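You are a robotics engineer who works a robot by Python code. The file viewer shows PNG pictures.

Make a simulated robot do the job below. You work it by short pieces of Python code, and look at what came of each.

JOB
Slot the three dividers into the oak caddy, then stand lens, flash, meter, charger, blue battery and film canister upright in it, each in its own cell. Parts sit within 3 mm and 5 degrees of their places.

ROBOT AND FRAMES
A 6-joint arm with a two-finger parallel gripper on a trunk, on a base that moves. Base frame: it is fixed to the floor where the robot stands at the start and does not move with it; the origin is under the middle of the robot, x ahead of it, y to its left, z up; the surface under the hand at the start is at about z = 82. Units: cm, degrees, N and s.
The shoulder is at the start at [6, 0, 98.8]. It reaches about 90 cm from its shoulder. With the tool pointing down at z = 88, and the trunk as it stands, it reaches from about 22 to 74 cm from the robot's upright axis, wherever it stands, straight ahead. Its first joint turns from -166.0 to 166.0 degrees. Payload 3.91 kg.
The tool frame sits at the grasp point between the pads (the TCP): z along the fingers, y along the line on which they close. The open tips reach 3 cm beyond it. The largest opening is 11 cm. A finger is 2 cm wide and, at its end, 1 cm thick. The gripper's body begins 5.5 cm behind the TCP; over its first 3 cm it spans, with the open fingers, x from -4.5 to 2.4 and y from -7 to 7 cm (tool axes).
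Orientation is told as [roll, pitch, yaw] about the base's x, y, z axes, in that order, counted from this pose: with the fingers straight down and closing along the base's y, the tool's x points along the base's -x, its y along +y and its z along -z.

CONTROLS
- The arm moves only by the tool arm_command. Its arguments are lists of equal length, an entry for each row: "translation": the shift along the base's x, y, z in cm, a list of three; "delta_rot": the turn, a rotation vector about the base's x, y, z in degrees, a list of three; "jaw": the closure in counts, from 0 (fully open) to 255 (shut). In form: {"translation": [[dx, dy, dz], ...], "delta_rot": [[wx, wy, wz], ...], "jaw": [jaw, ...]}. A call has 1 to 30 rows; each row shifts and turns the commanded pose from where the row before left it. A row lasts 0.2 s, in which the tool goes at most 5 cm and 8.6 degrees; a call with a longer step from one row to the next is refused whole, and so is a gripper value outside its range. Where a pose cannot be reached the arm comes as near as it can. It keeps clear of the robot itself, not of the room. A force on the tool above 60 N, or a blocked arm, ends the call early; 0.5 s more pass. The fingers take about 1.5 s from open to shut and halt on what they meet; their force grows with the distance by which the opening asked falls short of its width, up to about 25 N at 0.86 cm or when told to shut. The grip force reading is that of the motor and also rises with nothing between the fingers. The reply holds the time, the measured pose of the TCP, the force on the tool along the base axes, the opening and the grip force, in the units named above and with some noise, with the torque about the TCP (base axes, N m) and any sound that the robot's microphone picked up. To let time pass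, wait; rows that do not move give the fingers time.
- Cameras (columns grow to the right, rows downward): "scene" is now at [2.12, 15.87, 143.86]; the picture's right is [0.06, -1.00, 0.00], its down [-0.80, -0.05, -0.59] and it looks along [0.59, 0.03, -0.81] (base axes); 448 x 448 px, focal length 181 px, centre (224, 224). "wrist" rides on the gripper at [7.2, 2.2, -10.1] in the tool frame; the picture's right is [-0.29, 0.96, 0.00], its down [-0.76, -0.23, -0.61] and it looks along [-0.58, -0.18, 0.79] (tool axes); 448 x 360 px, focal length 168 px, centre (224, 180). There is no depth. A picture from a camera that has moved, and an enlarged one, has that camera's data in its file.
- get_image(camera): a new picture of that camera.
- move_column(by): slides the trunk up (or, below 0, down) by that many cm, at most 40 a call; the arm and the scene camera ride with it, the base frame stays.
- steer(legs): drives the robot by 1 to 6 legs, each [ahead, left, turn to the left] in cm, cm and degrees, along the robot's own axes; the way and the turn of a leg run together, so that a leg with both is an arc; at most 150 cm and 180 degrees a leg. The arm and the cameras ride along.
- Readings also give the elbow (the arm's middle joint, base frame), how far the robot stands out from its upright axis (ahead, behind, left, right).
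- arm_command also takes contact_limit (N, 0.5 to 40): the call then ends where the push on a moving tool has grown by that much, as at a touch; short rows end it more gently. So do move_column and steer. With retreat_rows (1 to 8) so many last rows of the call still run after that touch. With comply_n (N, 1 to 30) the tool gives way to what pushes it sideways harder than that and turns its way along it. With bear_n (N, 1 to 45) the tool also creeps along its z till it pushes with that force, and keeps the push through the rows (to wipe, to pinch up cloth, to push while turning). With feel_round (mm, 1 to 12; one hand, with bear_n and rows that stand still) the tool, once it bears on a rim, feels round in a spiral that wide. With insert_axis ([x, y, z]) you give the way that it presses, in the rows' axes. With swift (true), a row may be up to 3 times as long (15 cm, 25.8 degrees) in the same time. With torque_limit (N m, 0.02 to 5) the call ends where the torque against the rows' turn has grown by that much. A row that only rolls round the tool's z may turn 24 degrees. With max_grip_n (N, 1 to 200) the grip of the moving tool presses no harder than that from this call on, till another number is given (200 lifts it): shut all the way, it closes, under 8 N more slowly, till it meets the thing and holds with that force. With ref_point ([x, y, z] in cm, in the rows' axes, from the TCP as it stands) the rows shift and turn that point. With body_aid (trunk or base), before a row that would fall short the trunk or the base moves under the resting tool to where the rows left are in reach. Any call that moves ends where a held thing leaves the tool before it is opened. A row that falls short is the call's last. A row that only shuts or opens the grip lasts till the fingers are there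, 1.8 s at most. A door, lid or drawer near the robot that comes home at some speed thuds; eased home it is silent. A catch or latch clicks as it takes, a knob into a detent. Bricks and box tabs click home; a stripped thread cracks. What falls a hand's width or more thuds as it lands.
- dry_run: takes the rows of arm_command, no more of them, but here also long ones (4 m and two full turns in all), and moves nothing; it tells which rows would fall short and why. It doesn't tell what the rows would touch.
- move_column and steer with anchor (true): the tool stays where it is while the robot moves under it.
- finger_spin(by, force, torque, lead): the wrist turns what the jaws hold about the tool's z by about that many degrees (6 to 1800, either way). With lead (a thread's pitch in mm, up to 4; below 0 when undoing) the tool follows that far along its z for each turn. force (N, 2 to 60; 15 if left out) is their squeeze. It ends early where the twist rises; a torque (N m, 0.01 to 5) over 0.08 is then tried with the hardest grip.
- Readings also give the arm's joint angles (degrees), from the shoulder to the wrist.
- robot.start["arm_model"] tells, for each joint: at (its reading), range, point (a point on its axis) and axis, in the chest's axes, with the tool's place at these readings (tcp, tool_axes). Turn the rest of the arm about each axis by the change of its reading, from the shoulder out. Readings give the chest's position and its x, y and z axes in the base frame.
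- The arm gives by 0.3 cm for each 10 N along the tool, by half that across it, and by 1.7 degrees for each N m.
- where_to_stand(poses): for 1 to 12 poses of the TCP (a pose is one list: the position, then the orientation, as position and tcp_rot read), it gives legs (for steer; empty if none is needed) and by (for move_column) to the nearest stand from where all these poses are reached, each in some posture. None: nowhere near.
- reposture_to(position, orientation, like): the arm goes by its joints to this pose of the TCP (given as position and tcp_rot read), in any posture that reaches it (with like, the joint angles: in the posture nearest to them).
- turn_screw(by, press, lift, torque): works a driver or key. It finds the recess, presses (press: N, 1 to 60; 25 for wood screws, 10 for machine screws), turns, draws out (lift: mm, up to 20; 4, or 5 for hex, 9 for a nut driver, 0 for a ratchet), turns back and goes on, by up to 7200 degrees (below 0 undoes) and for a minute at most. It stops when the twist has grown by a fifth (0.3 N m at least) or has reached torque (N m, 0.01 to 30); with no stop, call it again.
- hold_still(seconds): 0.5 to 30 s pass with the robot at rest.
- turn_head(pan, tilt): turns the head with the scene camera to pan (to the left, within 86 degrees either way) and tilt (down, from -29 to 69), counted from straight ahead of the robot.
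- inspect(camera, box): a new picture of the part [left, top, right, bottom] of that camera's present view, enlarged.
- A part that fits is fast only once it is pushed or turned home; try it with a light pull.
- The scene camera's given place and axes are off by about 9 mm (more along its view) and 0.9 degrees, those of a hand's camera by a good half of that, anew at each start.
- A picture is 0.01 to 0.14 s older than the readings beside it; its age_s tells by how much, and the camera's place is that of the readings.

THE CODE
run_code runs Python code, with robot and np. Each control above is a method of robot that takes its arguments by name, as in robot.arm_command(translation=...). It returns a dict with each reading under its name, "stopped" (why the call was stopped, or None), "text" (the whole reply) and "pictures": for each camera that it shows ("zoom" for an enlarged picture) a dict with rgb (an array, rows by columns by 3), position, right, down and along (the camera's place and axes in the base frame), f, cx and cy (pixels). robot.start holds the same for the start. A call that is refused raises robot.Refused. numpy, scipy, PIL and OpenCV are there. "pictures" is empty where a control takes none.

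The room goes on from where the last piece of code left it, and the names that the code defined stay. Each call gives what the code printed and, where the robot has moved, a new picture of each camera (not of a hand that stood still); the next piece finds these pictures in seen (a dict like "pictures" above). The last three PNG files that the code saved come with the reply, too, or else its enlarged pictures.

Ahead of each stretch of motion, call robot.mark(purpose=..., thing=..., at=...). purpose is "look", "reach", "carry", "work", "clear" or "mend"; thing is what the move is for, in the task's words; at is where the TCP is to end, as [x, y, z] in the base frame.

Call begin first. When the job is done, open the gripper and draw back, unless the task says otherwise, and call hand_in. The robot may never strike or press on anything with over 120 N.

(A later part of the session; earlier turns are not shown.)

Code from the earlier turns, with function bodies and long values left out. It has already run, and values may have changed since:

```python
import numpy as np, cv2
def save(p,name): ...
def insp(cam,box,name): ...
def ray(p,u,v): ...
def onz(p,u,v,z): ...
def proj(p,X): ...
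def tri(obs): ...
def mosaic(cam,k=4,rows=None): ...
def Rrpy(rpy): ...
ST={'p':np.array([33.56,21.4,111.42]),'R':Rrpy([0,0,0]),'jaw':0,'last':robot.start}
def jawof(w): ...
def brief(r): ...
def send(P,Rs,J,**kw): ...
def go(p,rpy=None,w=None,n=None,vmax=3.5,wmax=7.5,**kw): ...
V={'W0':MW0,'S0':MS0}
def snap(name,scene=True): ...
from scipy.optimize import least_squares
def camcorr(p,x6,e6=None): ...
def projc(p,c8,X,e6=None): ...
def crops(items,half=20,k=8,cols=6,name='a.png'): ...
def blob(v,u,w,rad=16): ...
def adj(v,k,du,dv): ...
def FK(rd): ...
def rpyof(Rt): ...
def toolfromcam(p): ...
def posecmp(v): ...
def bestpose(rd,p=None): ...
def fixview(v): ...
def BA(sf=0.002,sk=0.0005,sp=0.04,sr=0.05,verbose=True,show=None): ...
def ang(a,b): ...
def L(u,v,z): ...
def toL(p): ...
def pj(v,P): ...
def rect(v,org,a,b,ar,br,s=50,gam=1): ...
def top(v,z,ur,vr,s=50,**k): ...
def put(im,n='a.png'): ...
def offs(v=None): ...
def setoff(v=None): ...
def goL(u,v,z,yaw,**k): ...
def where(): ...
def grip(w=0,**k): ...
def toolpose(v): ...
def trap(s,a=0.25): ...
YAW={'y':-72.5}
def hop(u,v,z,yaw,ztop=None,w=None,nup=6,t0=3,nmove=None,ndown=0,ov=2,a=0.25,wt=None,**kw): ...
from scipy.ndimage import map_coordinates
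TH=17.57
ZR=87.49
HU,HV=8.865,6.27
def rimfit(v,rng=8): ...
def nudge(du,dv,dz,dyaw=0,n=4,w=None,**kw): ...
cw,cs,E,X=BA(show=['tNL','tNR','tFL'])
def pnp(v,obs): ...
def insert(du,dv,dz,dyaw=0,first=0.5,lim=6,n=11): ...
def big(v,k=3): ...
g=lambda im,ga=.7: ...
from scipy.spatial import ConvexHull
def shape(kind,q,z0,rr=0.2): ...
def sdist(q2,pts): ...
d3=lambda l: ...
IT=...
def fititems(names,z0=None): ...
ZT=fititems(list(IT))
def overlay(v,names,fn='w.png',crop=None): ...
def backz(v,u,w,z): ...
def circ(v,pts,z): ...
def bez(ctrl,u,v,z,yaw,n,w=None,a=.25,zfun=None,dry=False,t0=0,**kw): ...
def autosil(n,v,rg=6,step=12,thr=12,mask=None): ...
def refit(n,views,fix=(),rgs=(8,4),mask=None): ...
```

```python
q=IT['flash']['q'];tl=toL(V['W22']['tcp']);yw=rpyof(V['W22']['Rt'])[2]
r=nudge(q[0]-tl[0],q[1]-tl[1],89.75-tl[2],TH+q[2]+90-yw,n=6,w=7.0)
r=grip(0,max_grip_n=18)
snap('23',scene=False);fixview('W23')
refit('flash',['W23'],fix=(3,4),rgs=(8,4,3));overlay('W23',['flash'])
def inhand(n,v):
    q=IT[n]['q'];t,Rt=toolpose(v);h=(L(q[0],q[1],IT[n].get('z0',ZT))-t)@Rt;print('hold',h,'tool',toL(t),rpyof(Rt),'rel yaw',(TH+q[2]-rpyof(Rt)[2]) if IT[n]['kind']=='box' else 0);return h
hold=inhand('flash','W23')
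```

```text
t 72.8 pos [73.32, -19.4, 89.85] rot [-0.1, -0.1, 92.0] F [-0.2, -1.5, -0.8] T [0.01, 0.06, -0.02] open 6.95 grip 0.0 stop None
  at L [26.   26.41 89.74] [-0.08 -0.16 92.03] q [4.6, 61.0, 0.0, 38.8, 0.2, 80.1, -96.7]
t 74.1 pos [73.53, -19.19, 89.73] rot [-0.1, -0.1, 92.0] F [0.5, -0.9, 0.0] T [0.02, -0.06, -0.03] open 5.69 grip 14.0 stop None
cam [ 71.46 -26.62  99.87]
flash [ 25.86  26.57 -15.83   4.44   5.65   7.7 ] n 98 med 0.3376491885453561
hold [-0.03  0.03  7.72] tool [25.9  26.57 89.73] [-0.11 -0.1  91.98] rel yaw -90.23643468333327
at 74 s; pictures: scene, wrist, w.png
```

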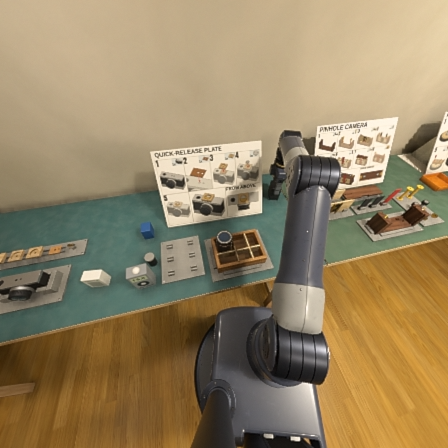

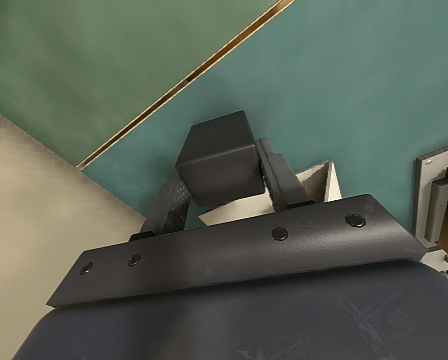

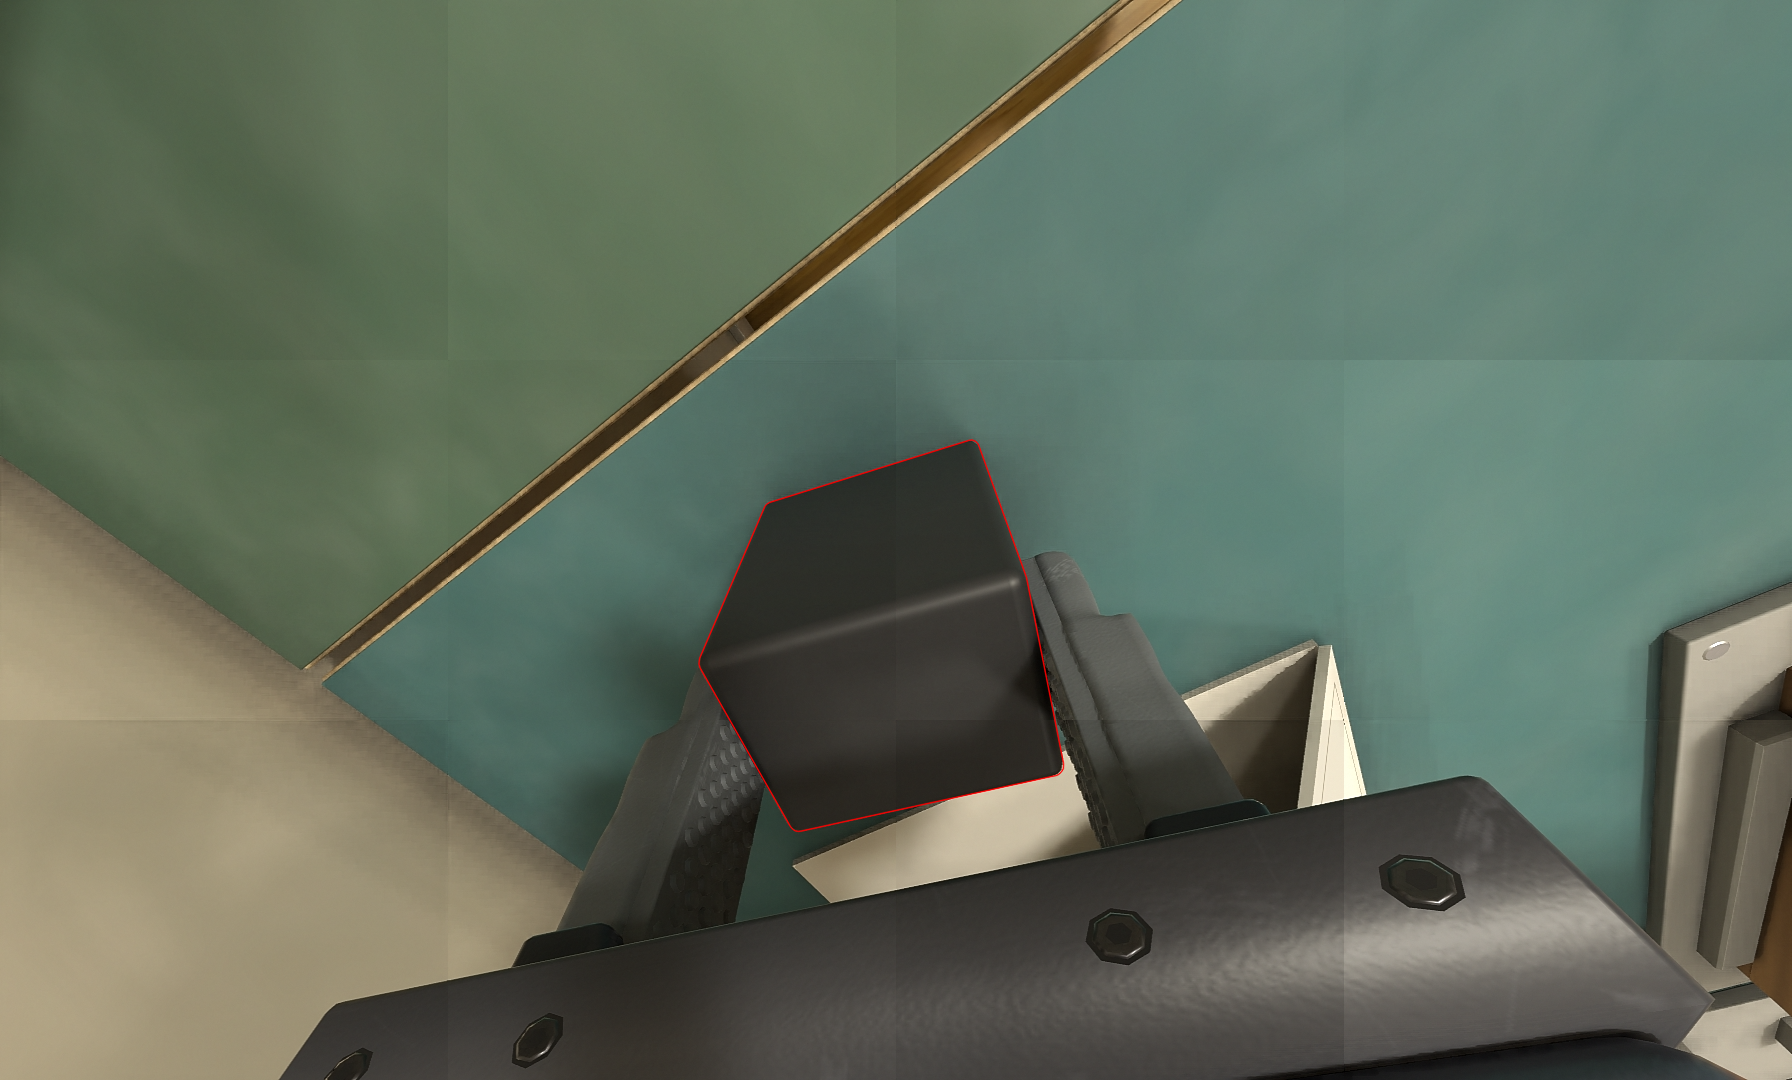

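```python
hold[1]=0
robot.mark(purpose='carry',thing='flash',at=L(1.4,2.25,91.4).tolist())
z0=ST['p'][2]
r=bez((25,3),1.45,2.25,96.2,107.75,18,t0=1,zfun=lambda i:z0+(97.2-z0)*trap(i/8,.4)-1.0*trap((i-15)/4,.4))
snap('24');fixview('W24');t,Rt=rimfit('W24');print('bottom centre',toL(t+Rt@hold))
```

```text
t 78.9 pos [42.99, -3.43, 96.38] rot [-0.4, -0.1, 107.6] F [-0.4, -0.4, -1.4] T [0.01, -0.01, 0.02] open 5.69 grip 15.0 stop None
  at L [ 1.49  2.24 96.33] [ -0.34  -0.11 107.58] q [-18.6, 13.4, 0.0, 103.7, 0.1, 62.6, -89.0]
cam [ 42.95 -11.02 106.32]
W24 n 97 med 0.397971558811932 e [-0.12  0.16 -0.04 -0.01  0.   -0.14] tool [ 1.31  2.17 96.25] [ -0.29  -0.1  107.46] tip4.4 [ 1.3   2.2  91.85]
bottom centre [ 1.27  2.21 88.53]
at 79 s; pictures: scene, wrist, w.png, s.png
```

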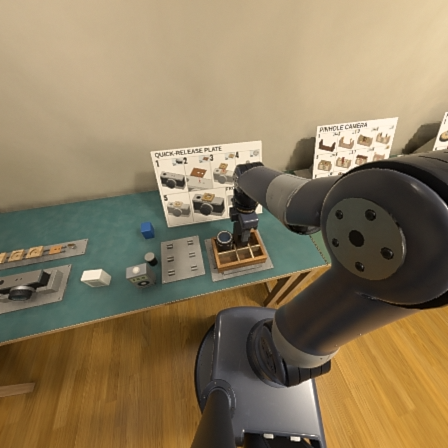

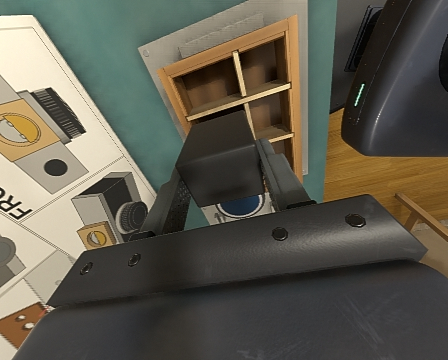

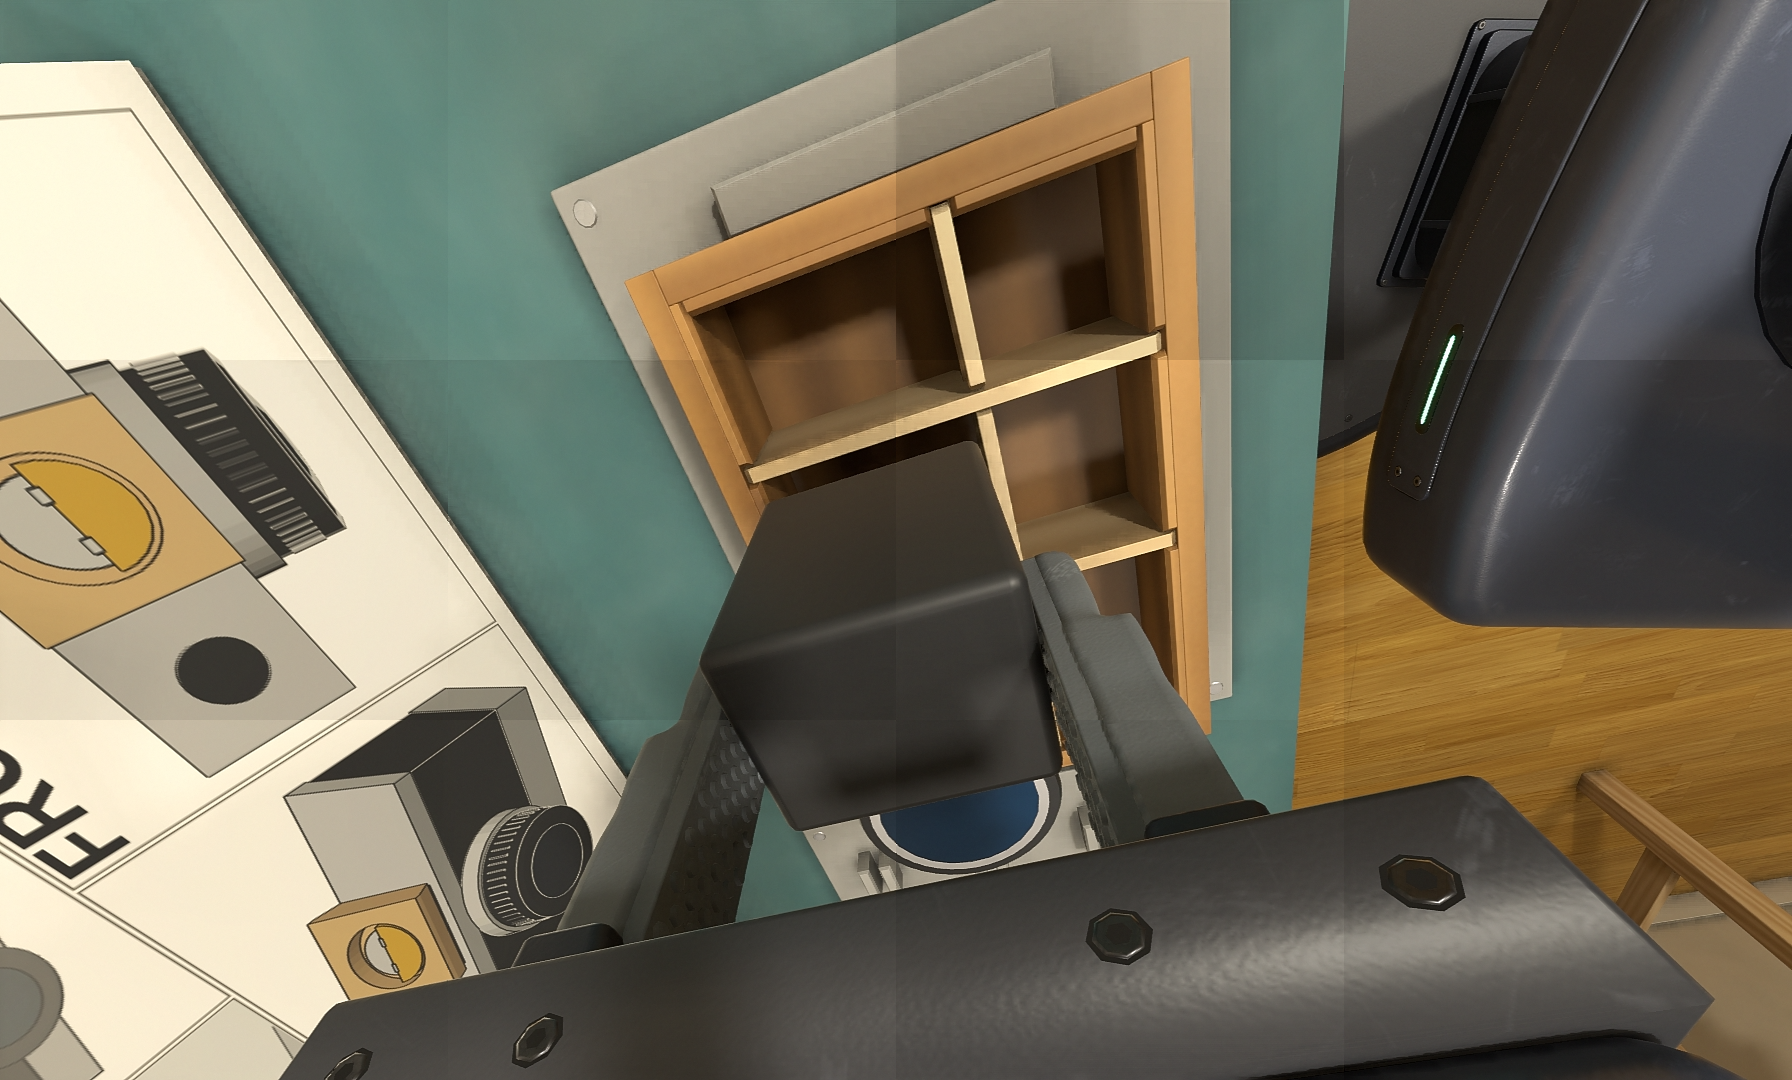

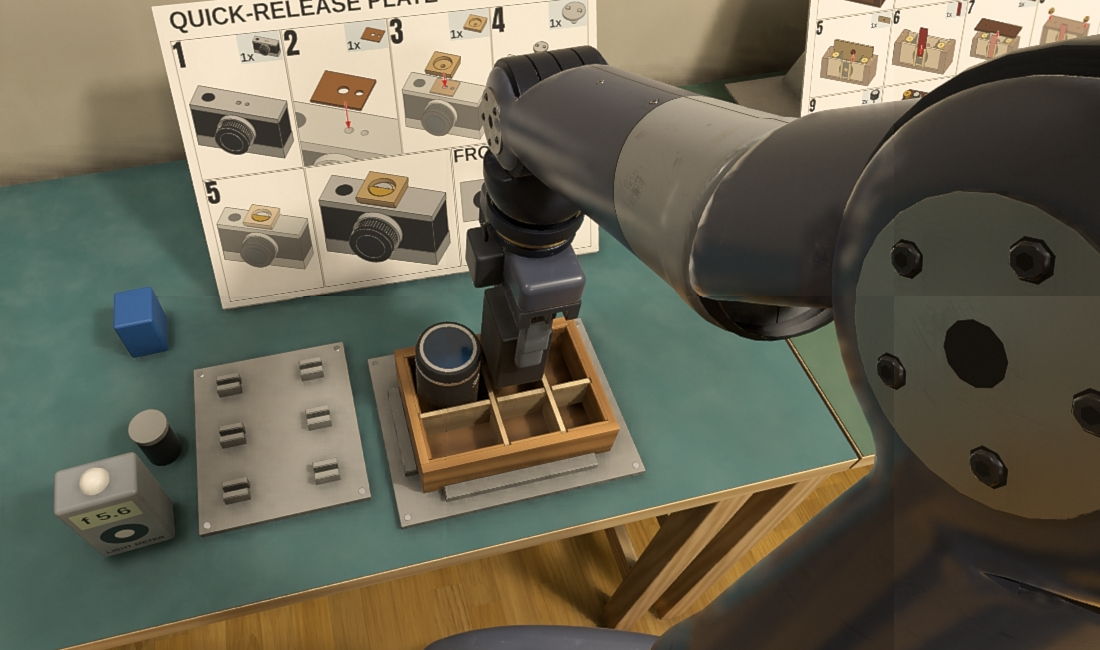

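```python
r=insert(0.1,0.1,91.22-96.27,0.25,lim=6)
snap('25');fixview('W25');t,Rt=rimfit('W25');print('bottom centre',toL(t+Rt@hold))
```

```text
t 82.3 pos [43.06, -3.52, 91.44] rot [-0.2, 0.1, 108.1] F [-1.2, -0.6, -2.1] T [-0.03, 0.06, 0.01] open 5.69 grip 15.0 stop stopped in row 14: the force on the tool changed by as much as was asked; the commanded pose now lies on the row's line, as far along as the tool got
  at L [ 1.61  2.39 91.42] [ -0.19   0.04 108.1 ] q [-18.4, 18.8, 0.0, 107.2, 0.0, 53.8, -89.7]
cam [ 43.18 -10.94 101.5 ]
W25 n 98 med 0.24398041915993218 e [-0.08  0.06  0.03 -0.    0.01 -0.25] tool [ 1.5   2.35 91.43] [ -0.14   0.02 107.88] tip4.4 [ 1.5   2.36 87.03]
bottom centre [ 1.47  2.36 83.7 ]
at 82 s; pictures: scene, wrist, w.png, s.png
```

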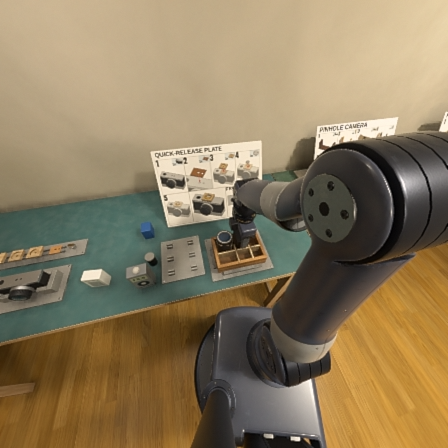

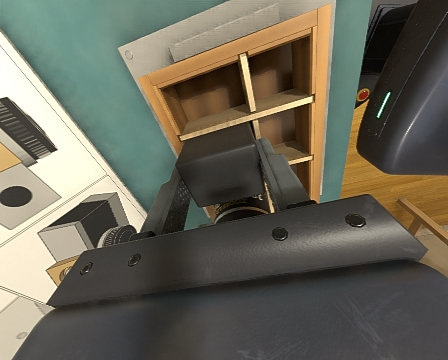

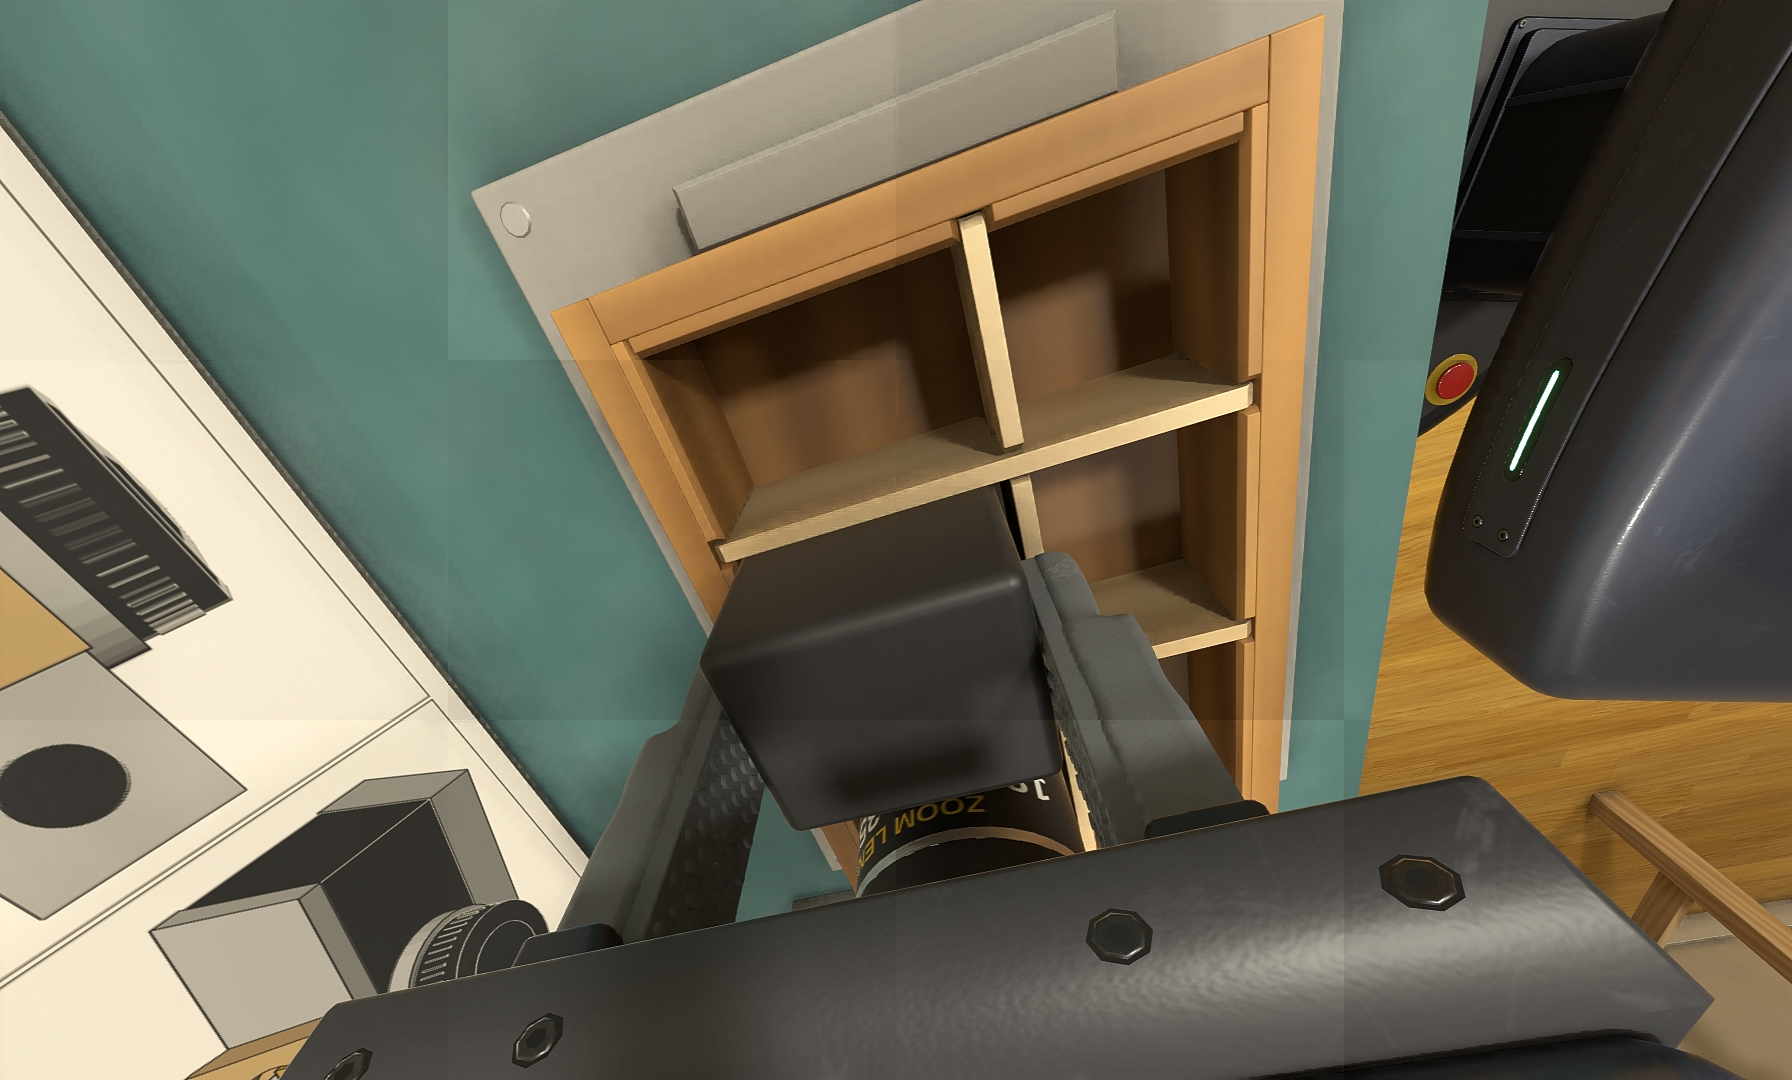

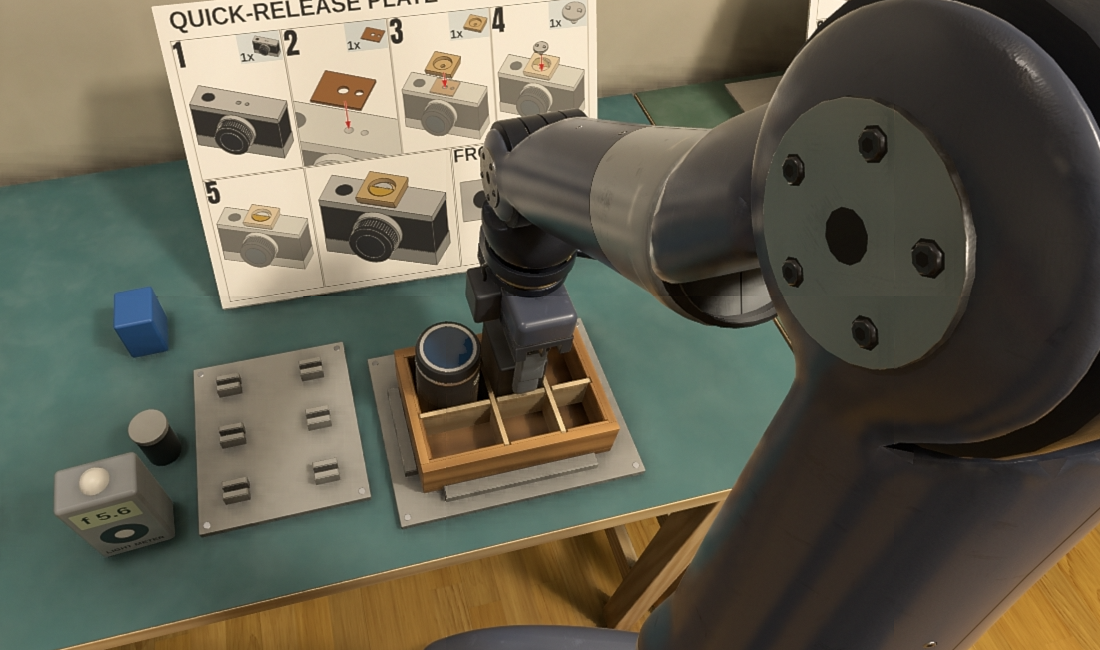

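```python
ST['p']=V['W25']['tcp'].copy()
robot.mark(purpose='clear',thing='flash',at=L(1.4,2.3,98).tolist())
grip(7.2)
robot.mark(purpose='reach',thing='meter',at=L(-33.72,-3.44,92.3).tolist())
r=hop(-33.65,-3.44,98.3,21.7,nup=6,t0=4,w=7.9)
snap('26');fixview('W26')
print({k:pj('W26',X[k]) for k in ['rNL','rNR','rFL','rFR','pNR']})
overlay('W26',['meter','can','charger'])
```

```text
t 82.9 pos [43.19, -3.44, 91.39] rot [-0.2, 0.1, 108.1] F [-0.3, 0.4, 0.1] T [-0.06, 0.01, 0.0] open 7.18 grip 0.1 stop None
t 87.0 pos [26.93, 28.45, 98.54] rot [-0.3, -0.3, 21.8] F [0.6, 0.0, 1.1] T [0.03, -0.02, 0.02] open 7.79 grip 0.0 stop None
  at L [-33.64  -3.57  98.46] [-0.3  -0.28 21.76] q [-69.2, 28.4, 0.0, 79.5, -0.4, 72.1, 47.6]
cam [ 19.21  27.85 108.49]
{'rNL': array([726.78, 463.04]), 'rNR': array([399.07, 542.59]), 'rFL': array([842.39, 774.34]), 'rFR': array([594.13, 816.97]), 'pNR': array([1474.17,  712.42])}
at 87 s; pictures: scene, wrist, s.png, w.png
```

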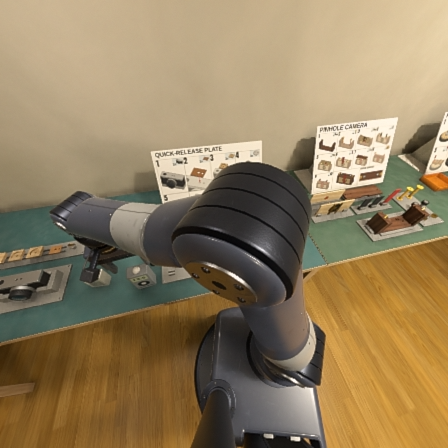

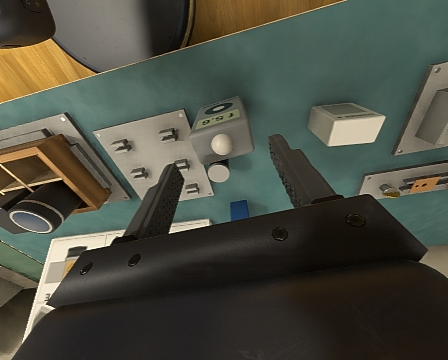

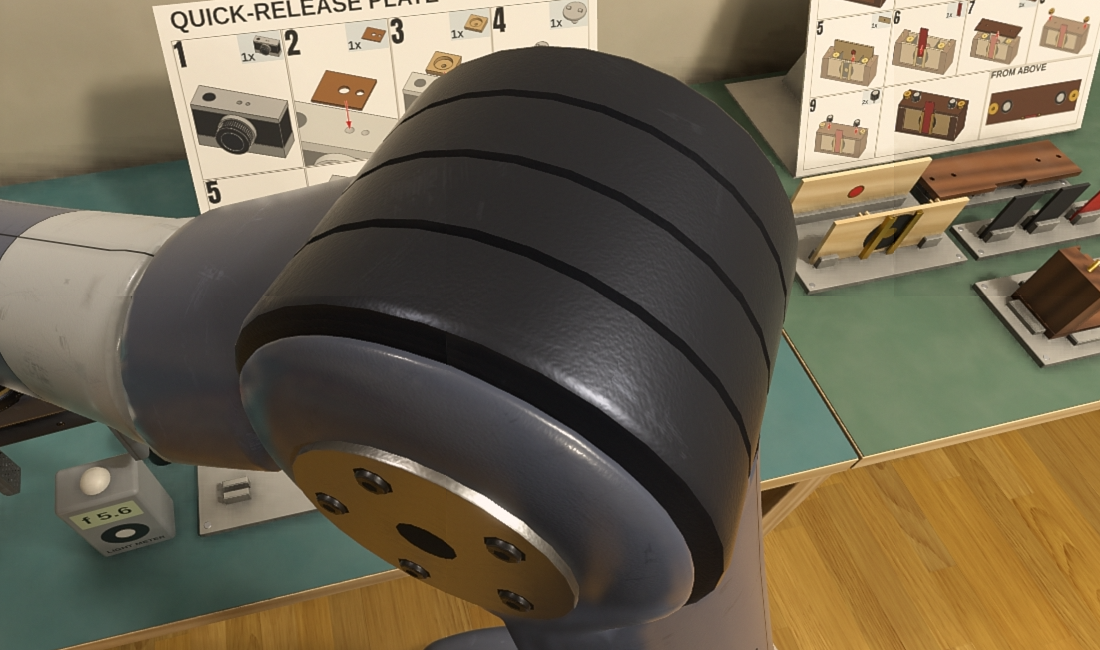

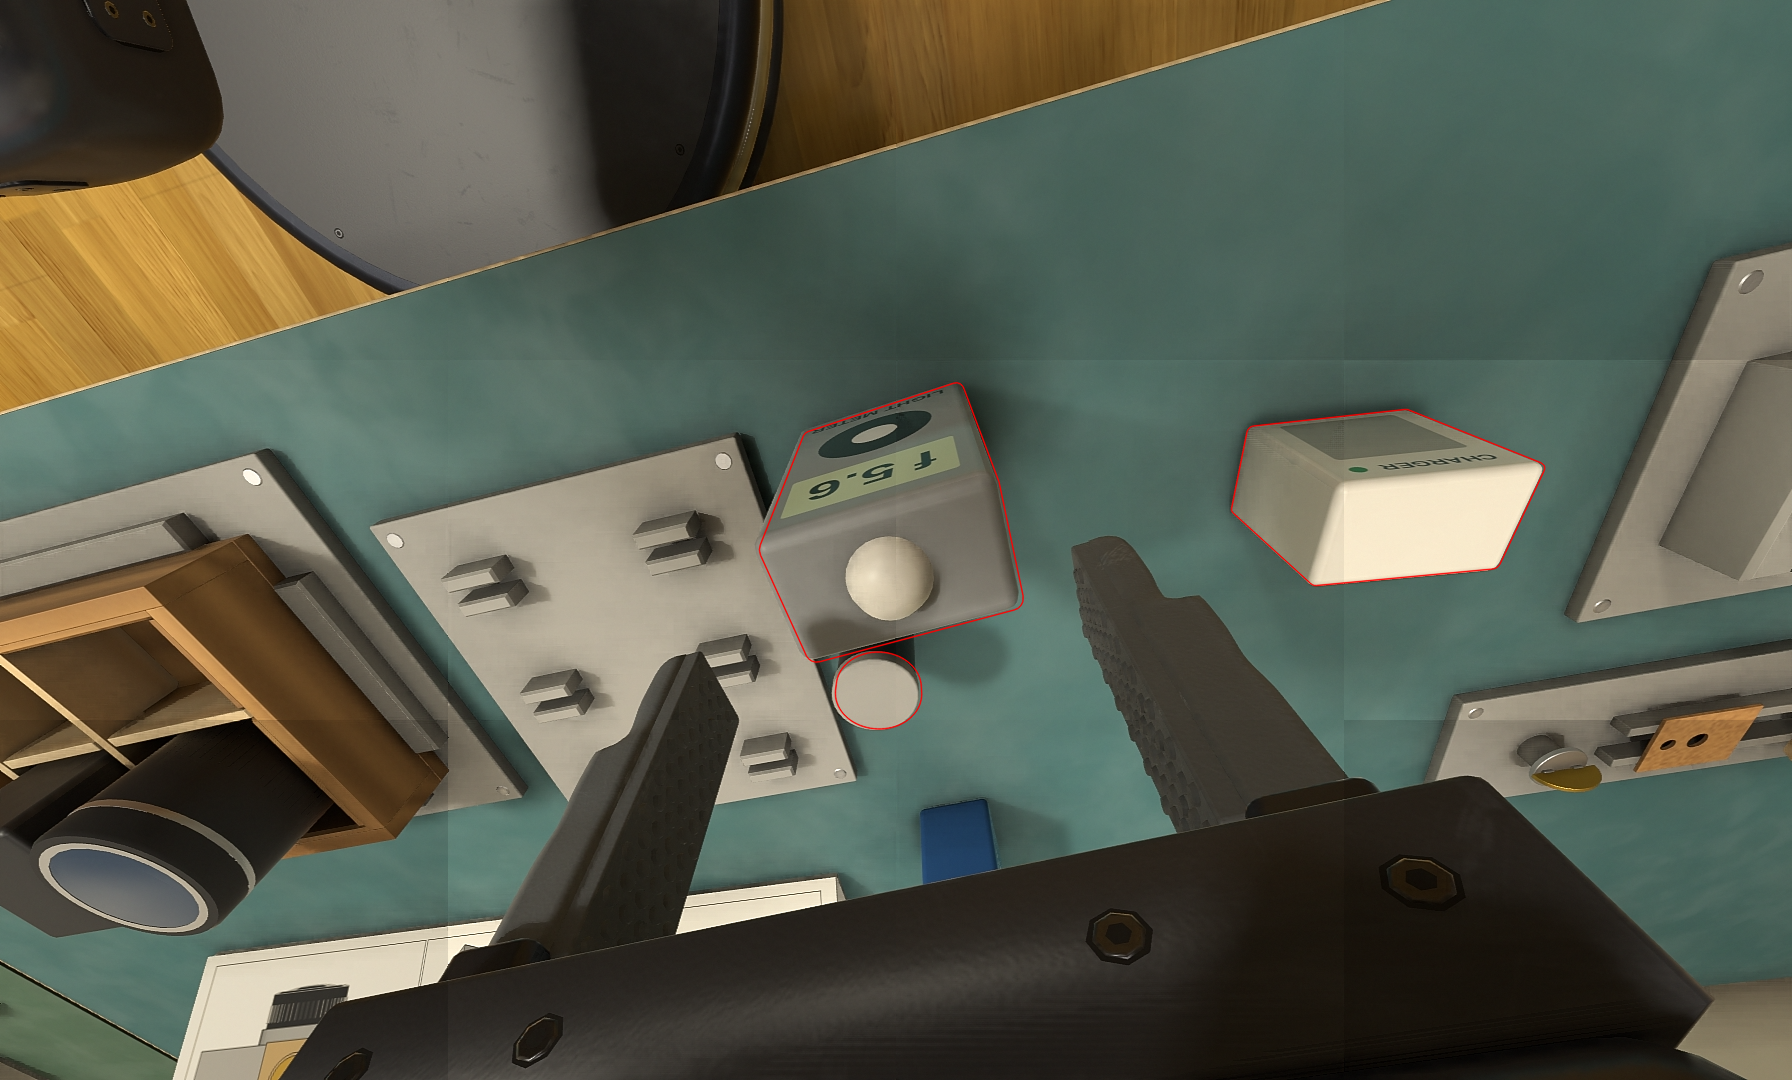

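```python
t,Rt=pnp('W26',{'rNL':blob('W26',724,461),'rNR':blob('W26',396,541),'cNL':blob('W26',252,477),'rFL':(840,773),'pNR':(1476,713)})
refit('meter',['W26'],fix=(3,4,5),rgs=(5,3))
q=IT['meter']['q'];tl=toL(t);yw=rpyof(Rt)[2]
r=nudge(q[0]-tl[0],q[1]-tl[1],92.1-tl[2],TH+q[2]-yw,n=6,w=7.3)
r=grip(0,max_grip_n=18)
snap('27',scene=False);fixview('W27')
refit('meter',['W27'],fix=(3,4),rgs=(8,4,3));overlay('W27',['meter'])
hold=inhand('meter','W27')
```

```text
W26 res 1.0315514151610614 [ 0.08  0.11 -0.09 -0.06 -0.02  0.01] [-33.75  -3.45  98.35] [-0.34 -0.23 21.79]
meter [-33.7   -3.44   3.55   6.03   3.66  10.46] n 71 med 0.5192339914051445
t 88.4 pos [26.99, 28.26, 92.09] rot [-0.5, -0.1, 20.7] F [0.5, -0.2, 0.0] T [0.02, 0.01, 0.01] open 7.2 grip 0.1 stop None
  at L [-33.51  -3.55  92.07] [-0.46 -0.11 20.74] q [-69.1, 33.1, 0.0, 84.5, -0.4, 62.6, 48.5]
t 89.2 pos [27.0, 28.31, 92.12] rot [-0.2, -0.3, 20.9] F [0.4, -0.2, 0.9] T [0.09, 0.04, -0.02] open 6.07 grip 17.0 stop None
cam [ 19.35  27.9  102.26]
meter [-33.62  -3.44   3.29   6.03   3.66  10.37] n 91 med 0.508601726076904
hold [-0.03  0.06 10.1 ] tool [-33.59  -3.51  92.11] [-0.19 -0.23 20.94] rel yaw -0.07896105308050494
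at 89 s; pictures: scene, wrist, w.png
```

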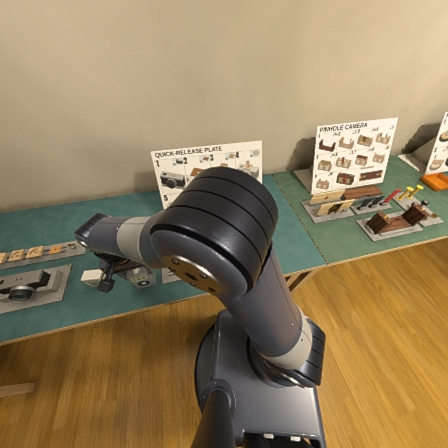

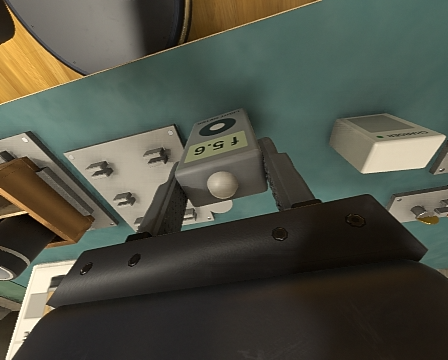

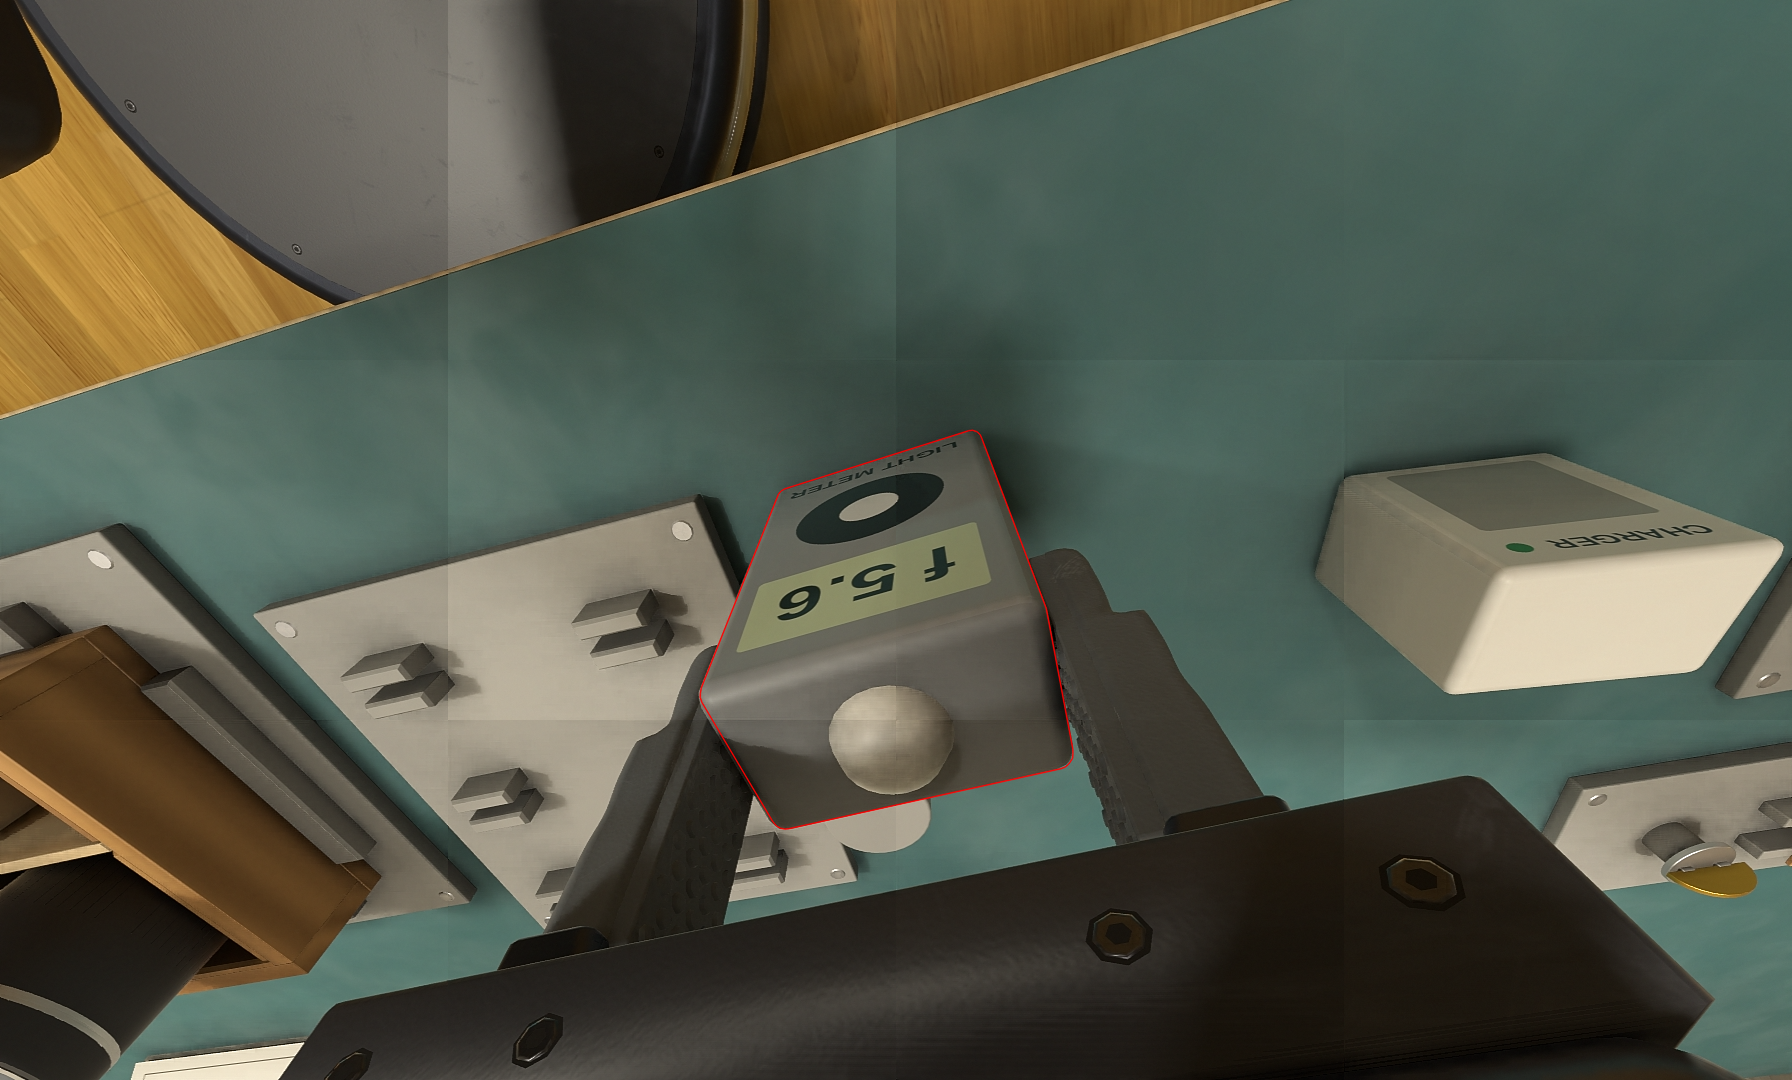

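```python
hold[1]=0.02
robot.mark(purpose='carry',thing='meter',at=L(-4.57,-3.18,93.75).tolist())
z0=ST['p'][2]
r=bez((-14,-6.5),-4.6,-3.15,98.6,17.85,14,t0=2,zfun=lambda i:z0+(99.6-z0)*trap(i/7,.4)-1.0*trap((i-12)/4,.4))
snap('28');fixview('W28');t,Rt=rimfit('W28');print('bottom centre',toL(t+Rt@hold))
```

```text
t 92.9 pos [35.9, 0.87, 98.68] rot [-0.3, -0.2, 17.8] F [-0.5, 0.5, -1.6] T [0.02, 0.0, 0.01] open 6.08 grip 16.7 stop None
  at L [-4.59 -3.16 98.7 ] [-0.26 -0.23 17.86] q [-30.9, 4.4, 0.0, 108.9, -0.3, 66.5, 13.1]
cam [ 28.28   0.67 108.76]
W28 n 55 med 0.14456839666145738 e [ 0.03  0.03 -0.02  0.01 -0.01  0.  ] tool [-4.63 -3.13 98.67] [-0.24 -0.23 17.93] tip4.4 [-4.61 -3.12 94.27]
bottom centre [-4.61 -3.06 88.57]
at 93 s; pictures: scene, wrist, w.png, s.png
```

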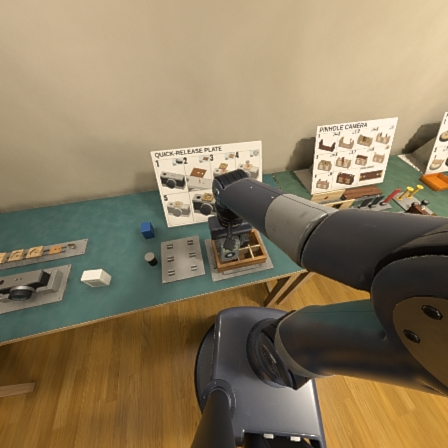

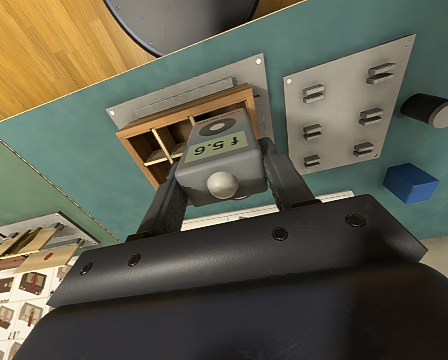

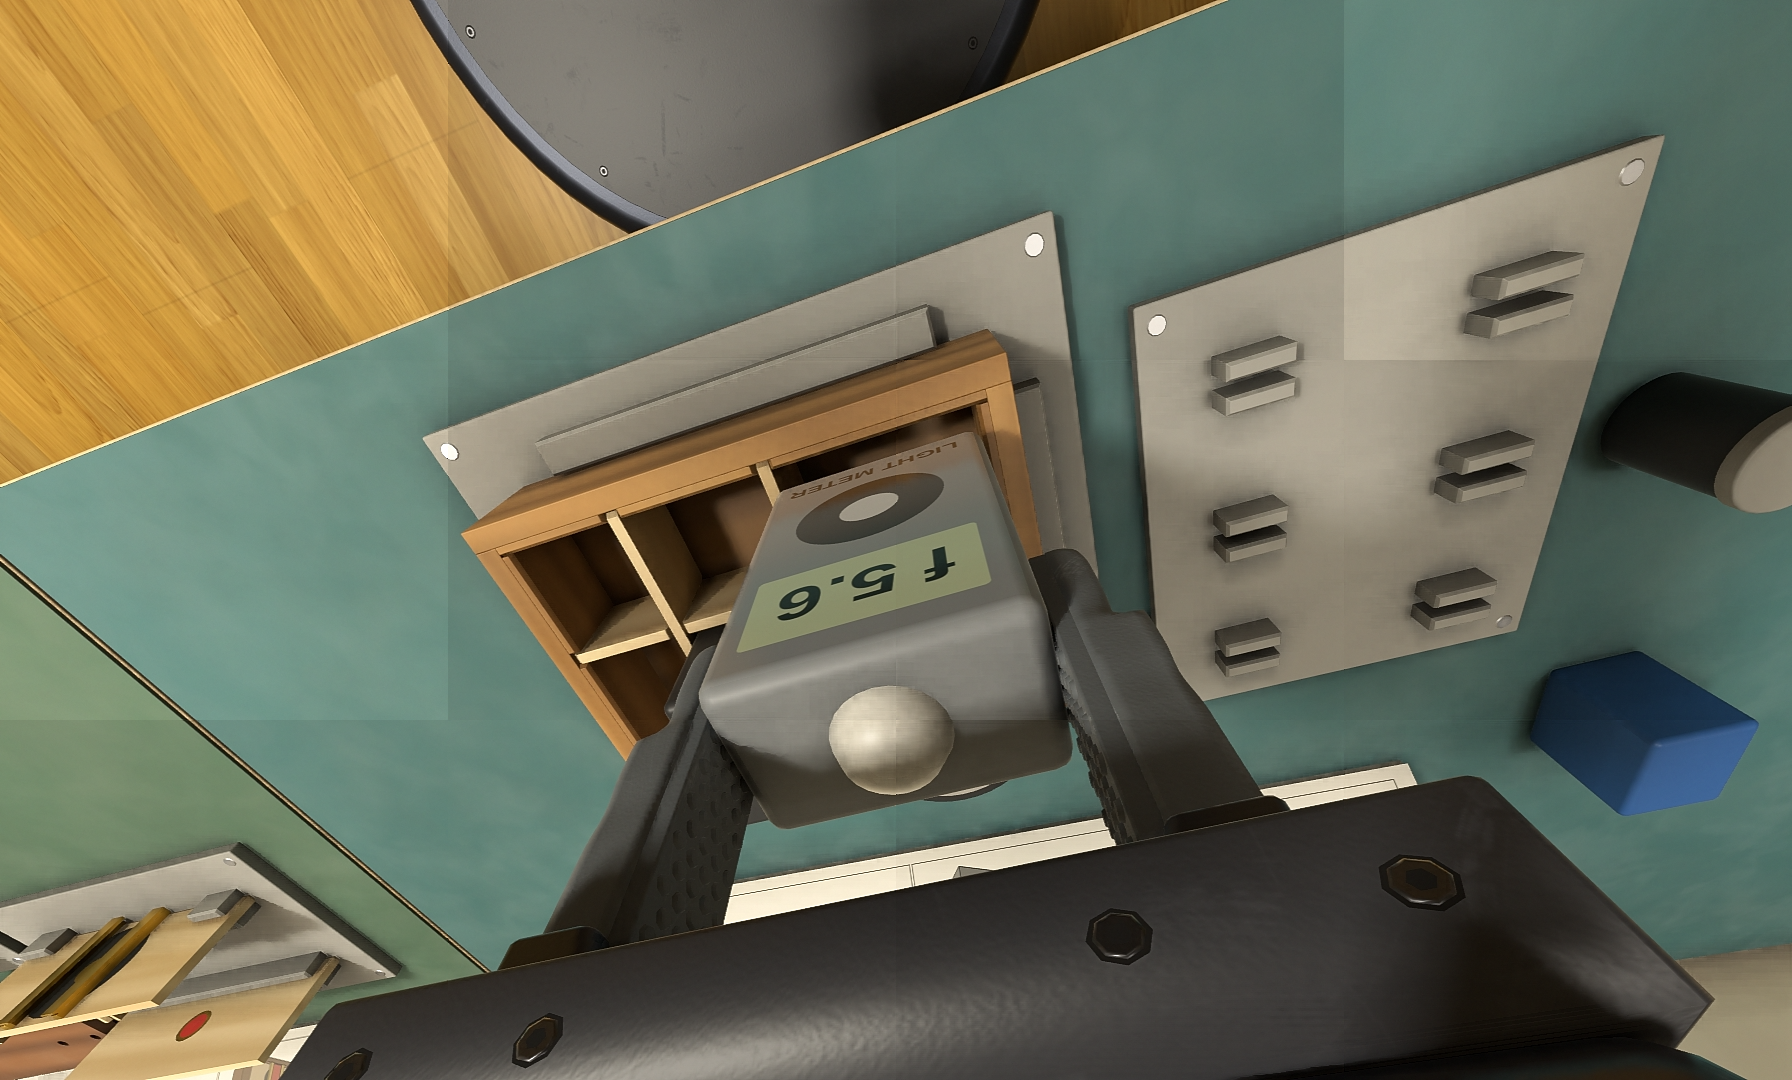

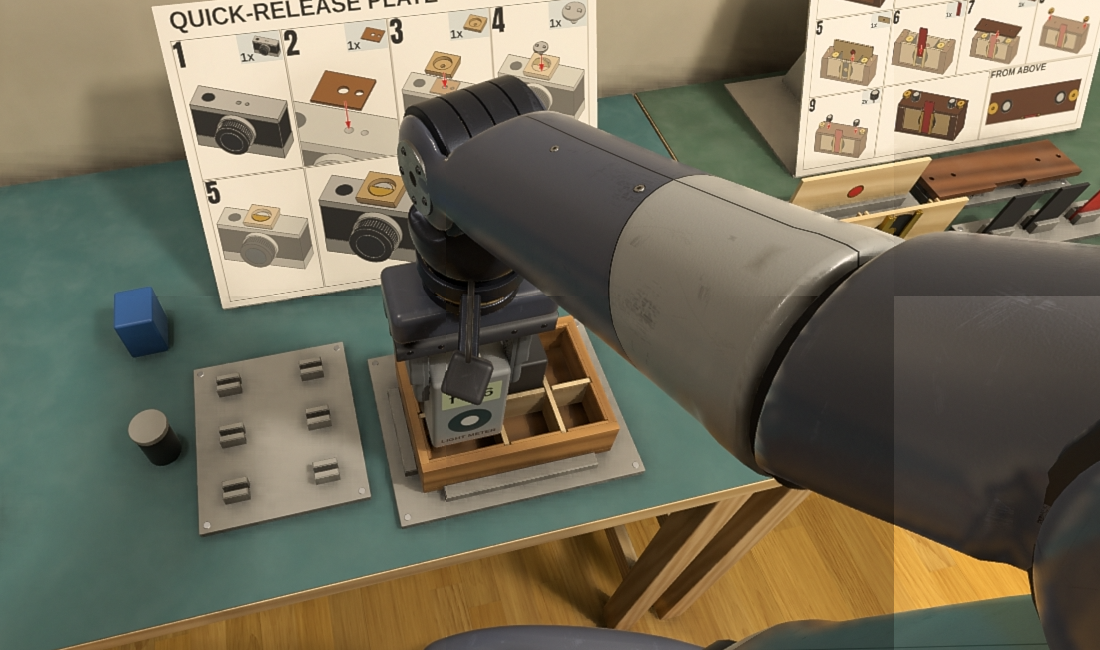

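```python
X['kNL']=L(-HU,-HV,ZR);X['kNR']=L(HU,-HV,ZR);X['kFL']=L(-HU,HV,ZR);X['kFR']=L(HU,HV,ZR)
t,Rt=pnp('W28',{'cNL':blob('W28',1034,244),'cNR':blob('W28',450,452),'rNR':blob('W28',1157,325),'rFL':(1504,622)});print('bottom centre',toL(t+Rt@hold))
put(top('W28',ZR,(-10,10),(-7.5,1),85),'w.png')
```

```text
W28 res 0.20837903373723063 [-0.08  0.02  0.05 -0.    0.02  0.03] [-4.65 -3.24 98.73] [-0.24 -0.21 17.96]
bottom centre [-4.63 -3.17 88.63]
at 93 s; pictures: w.png
```

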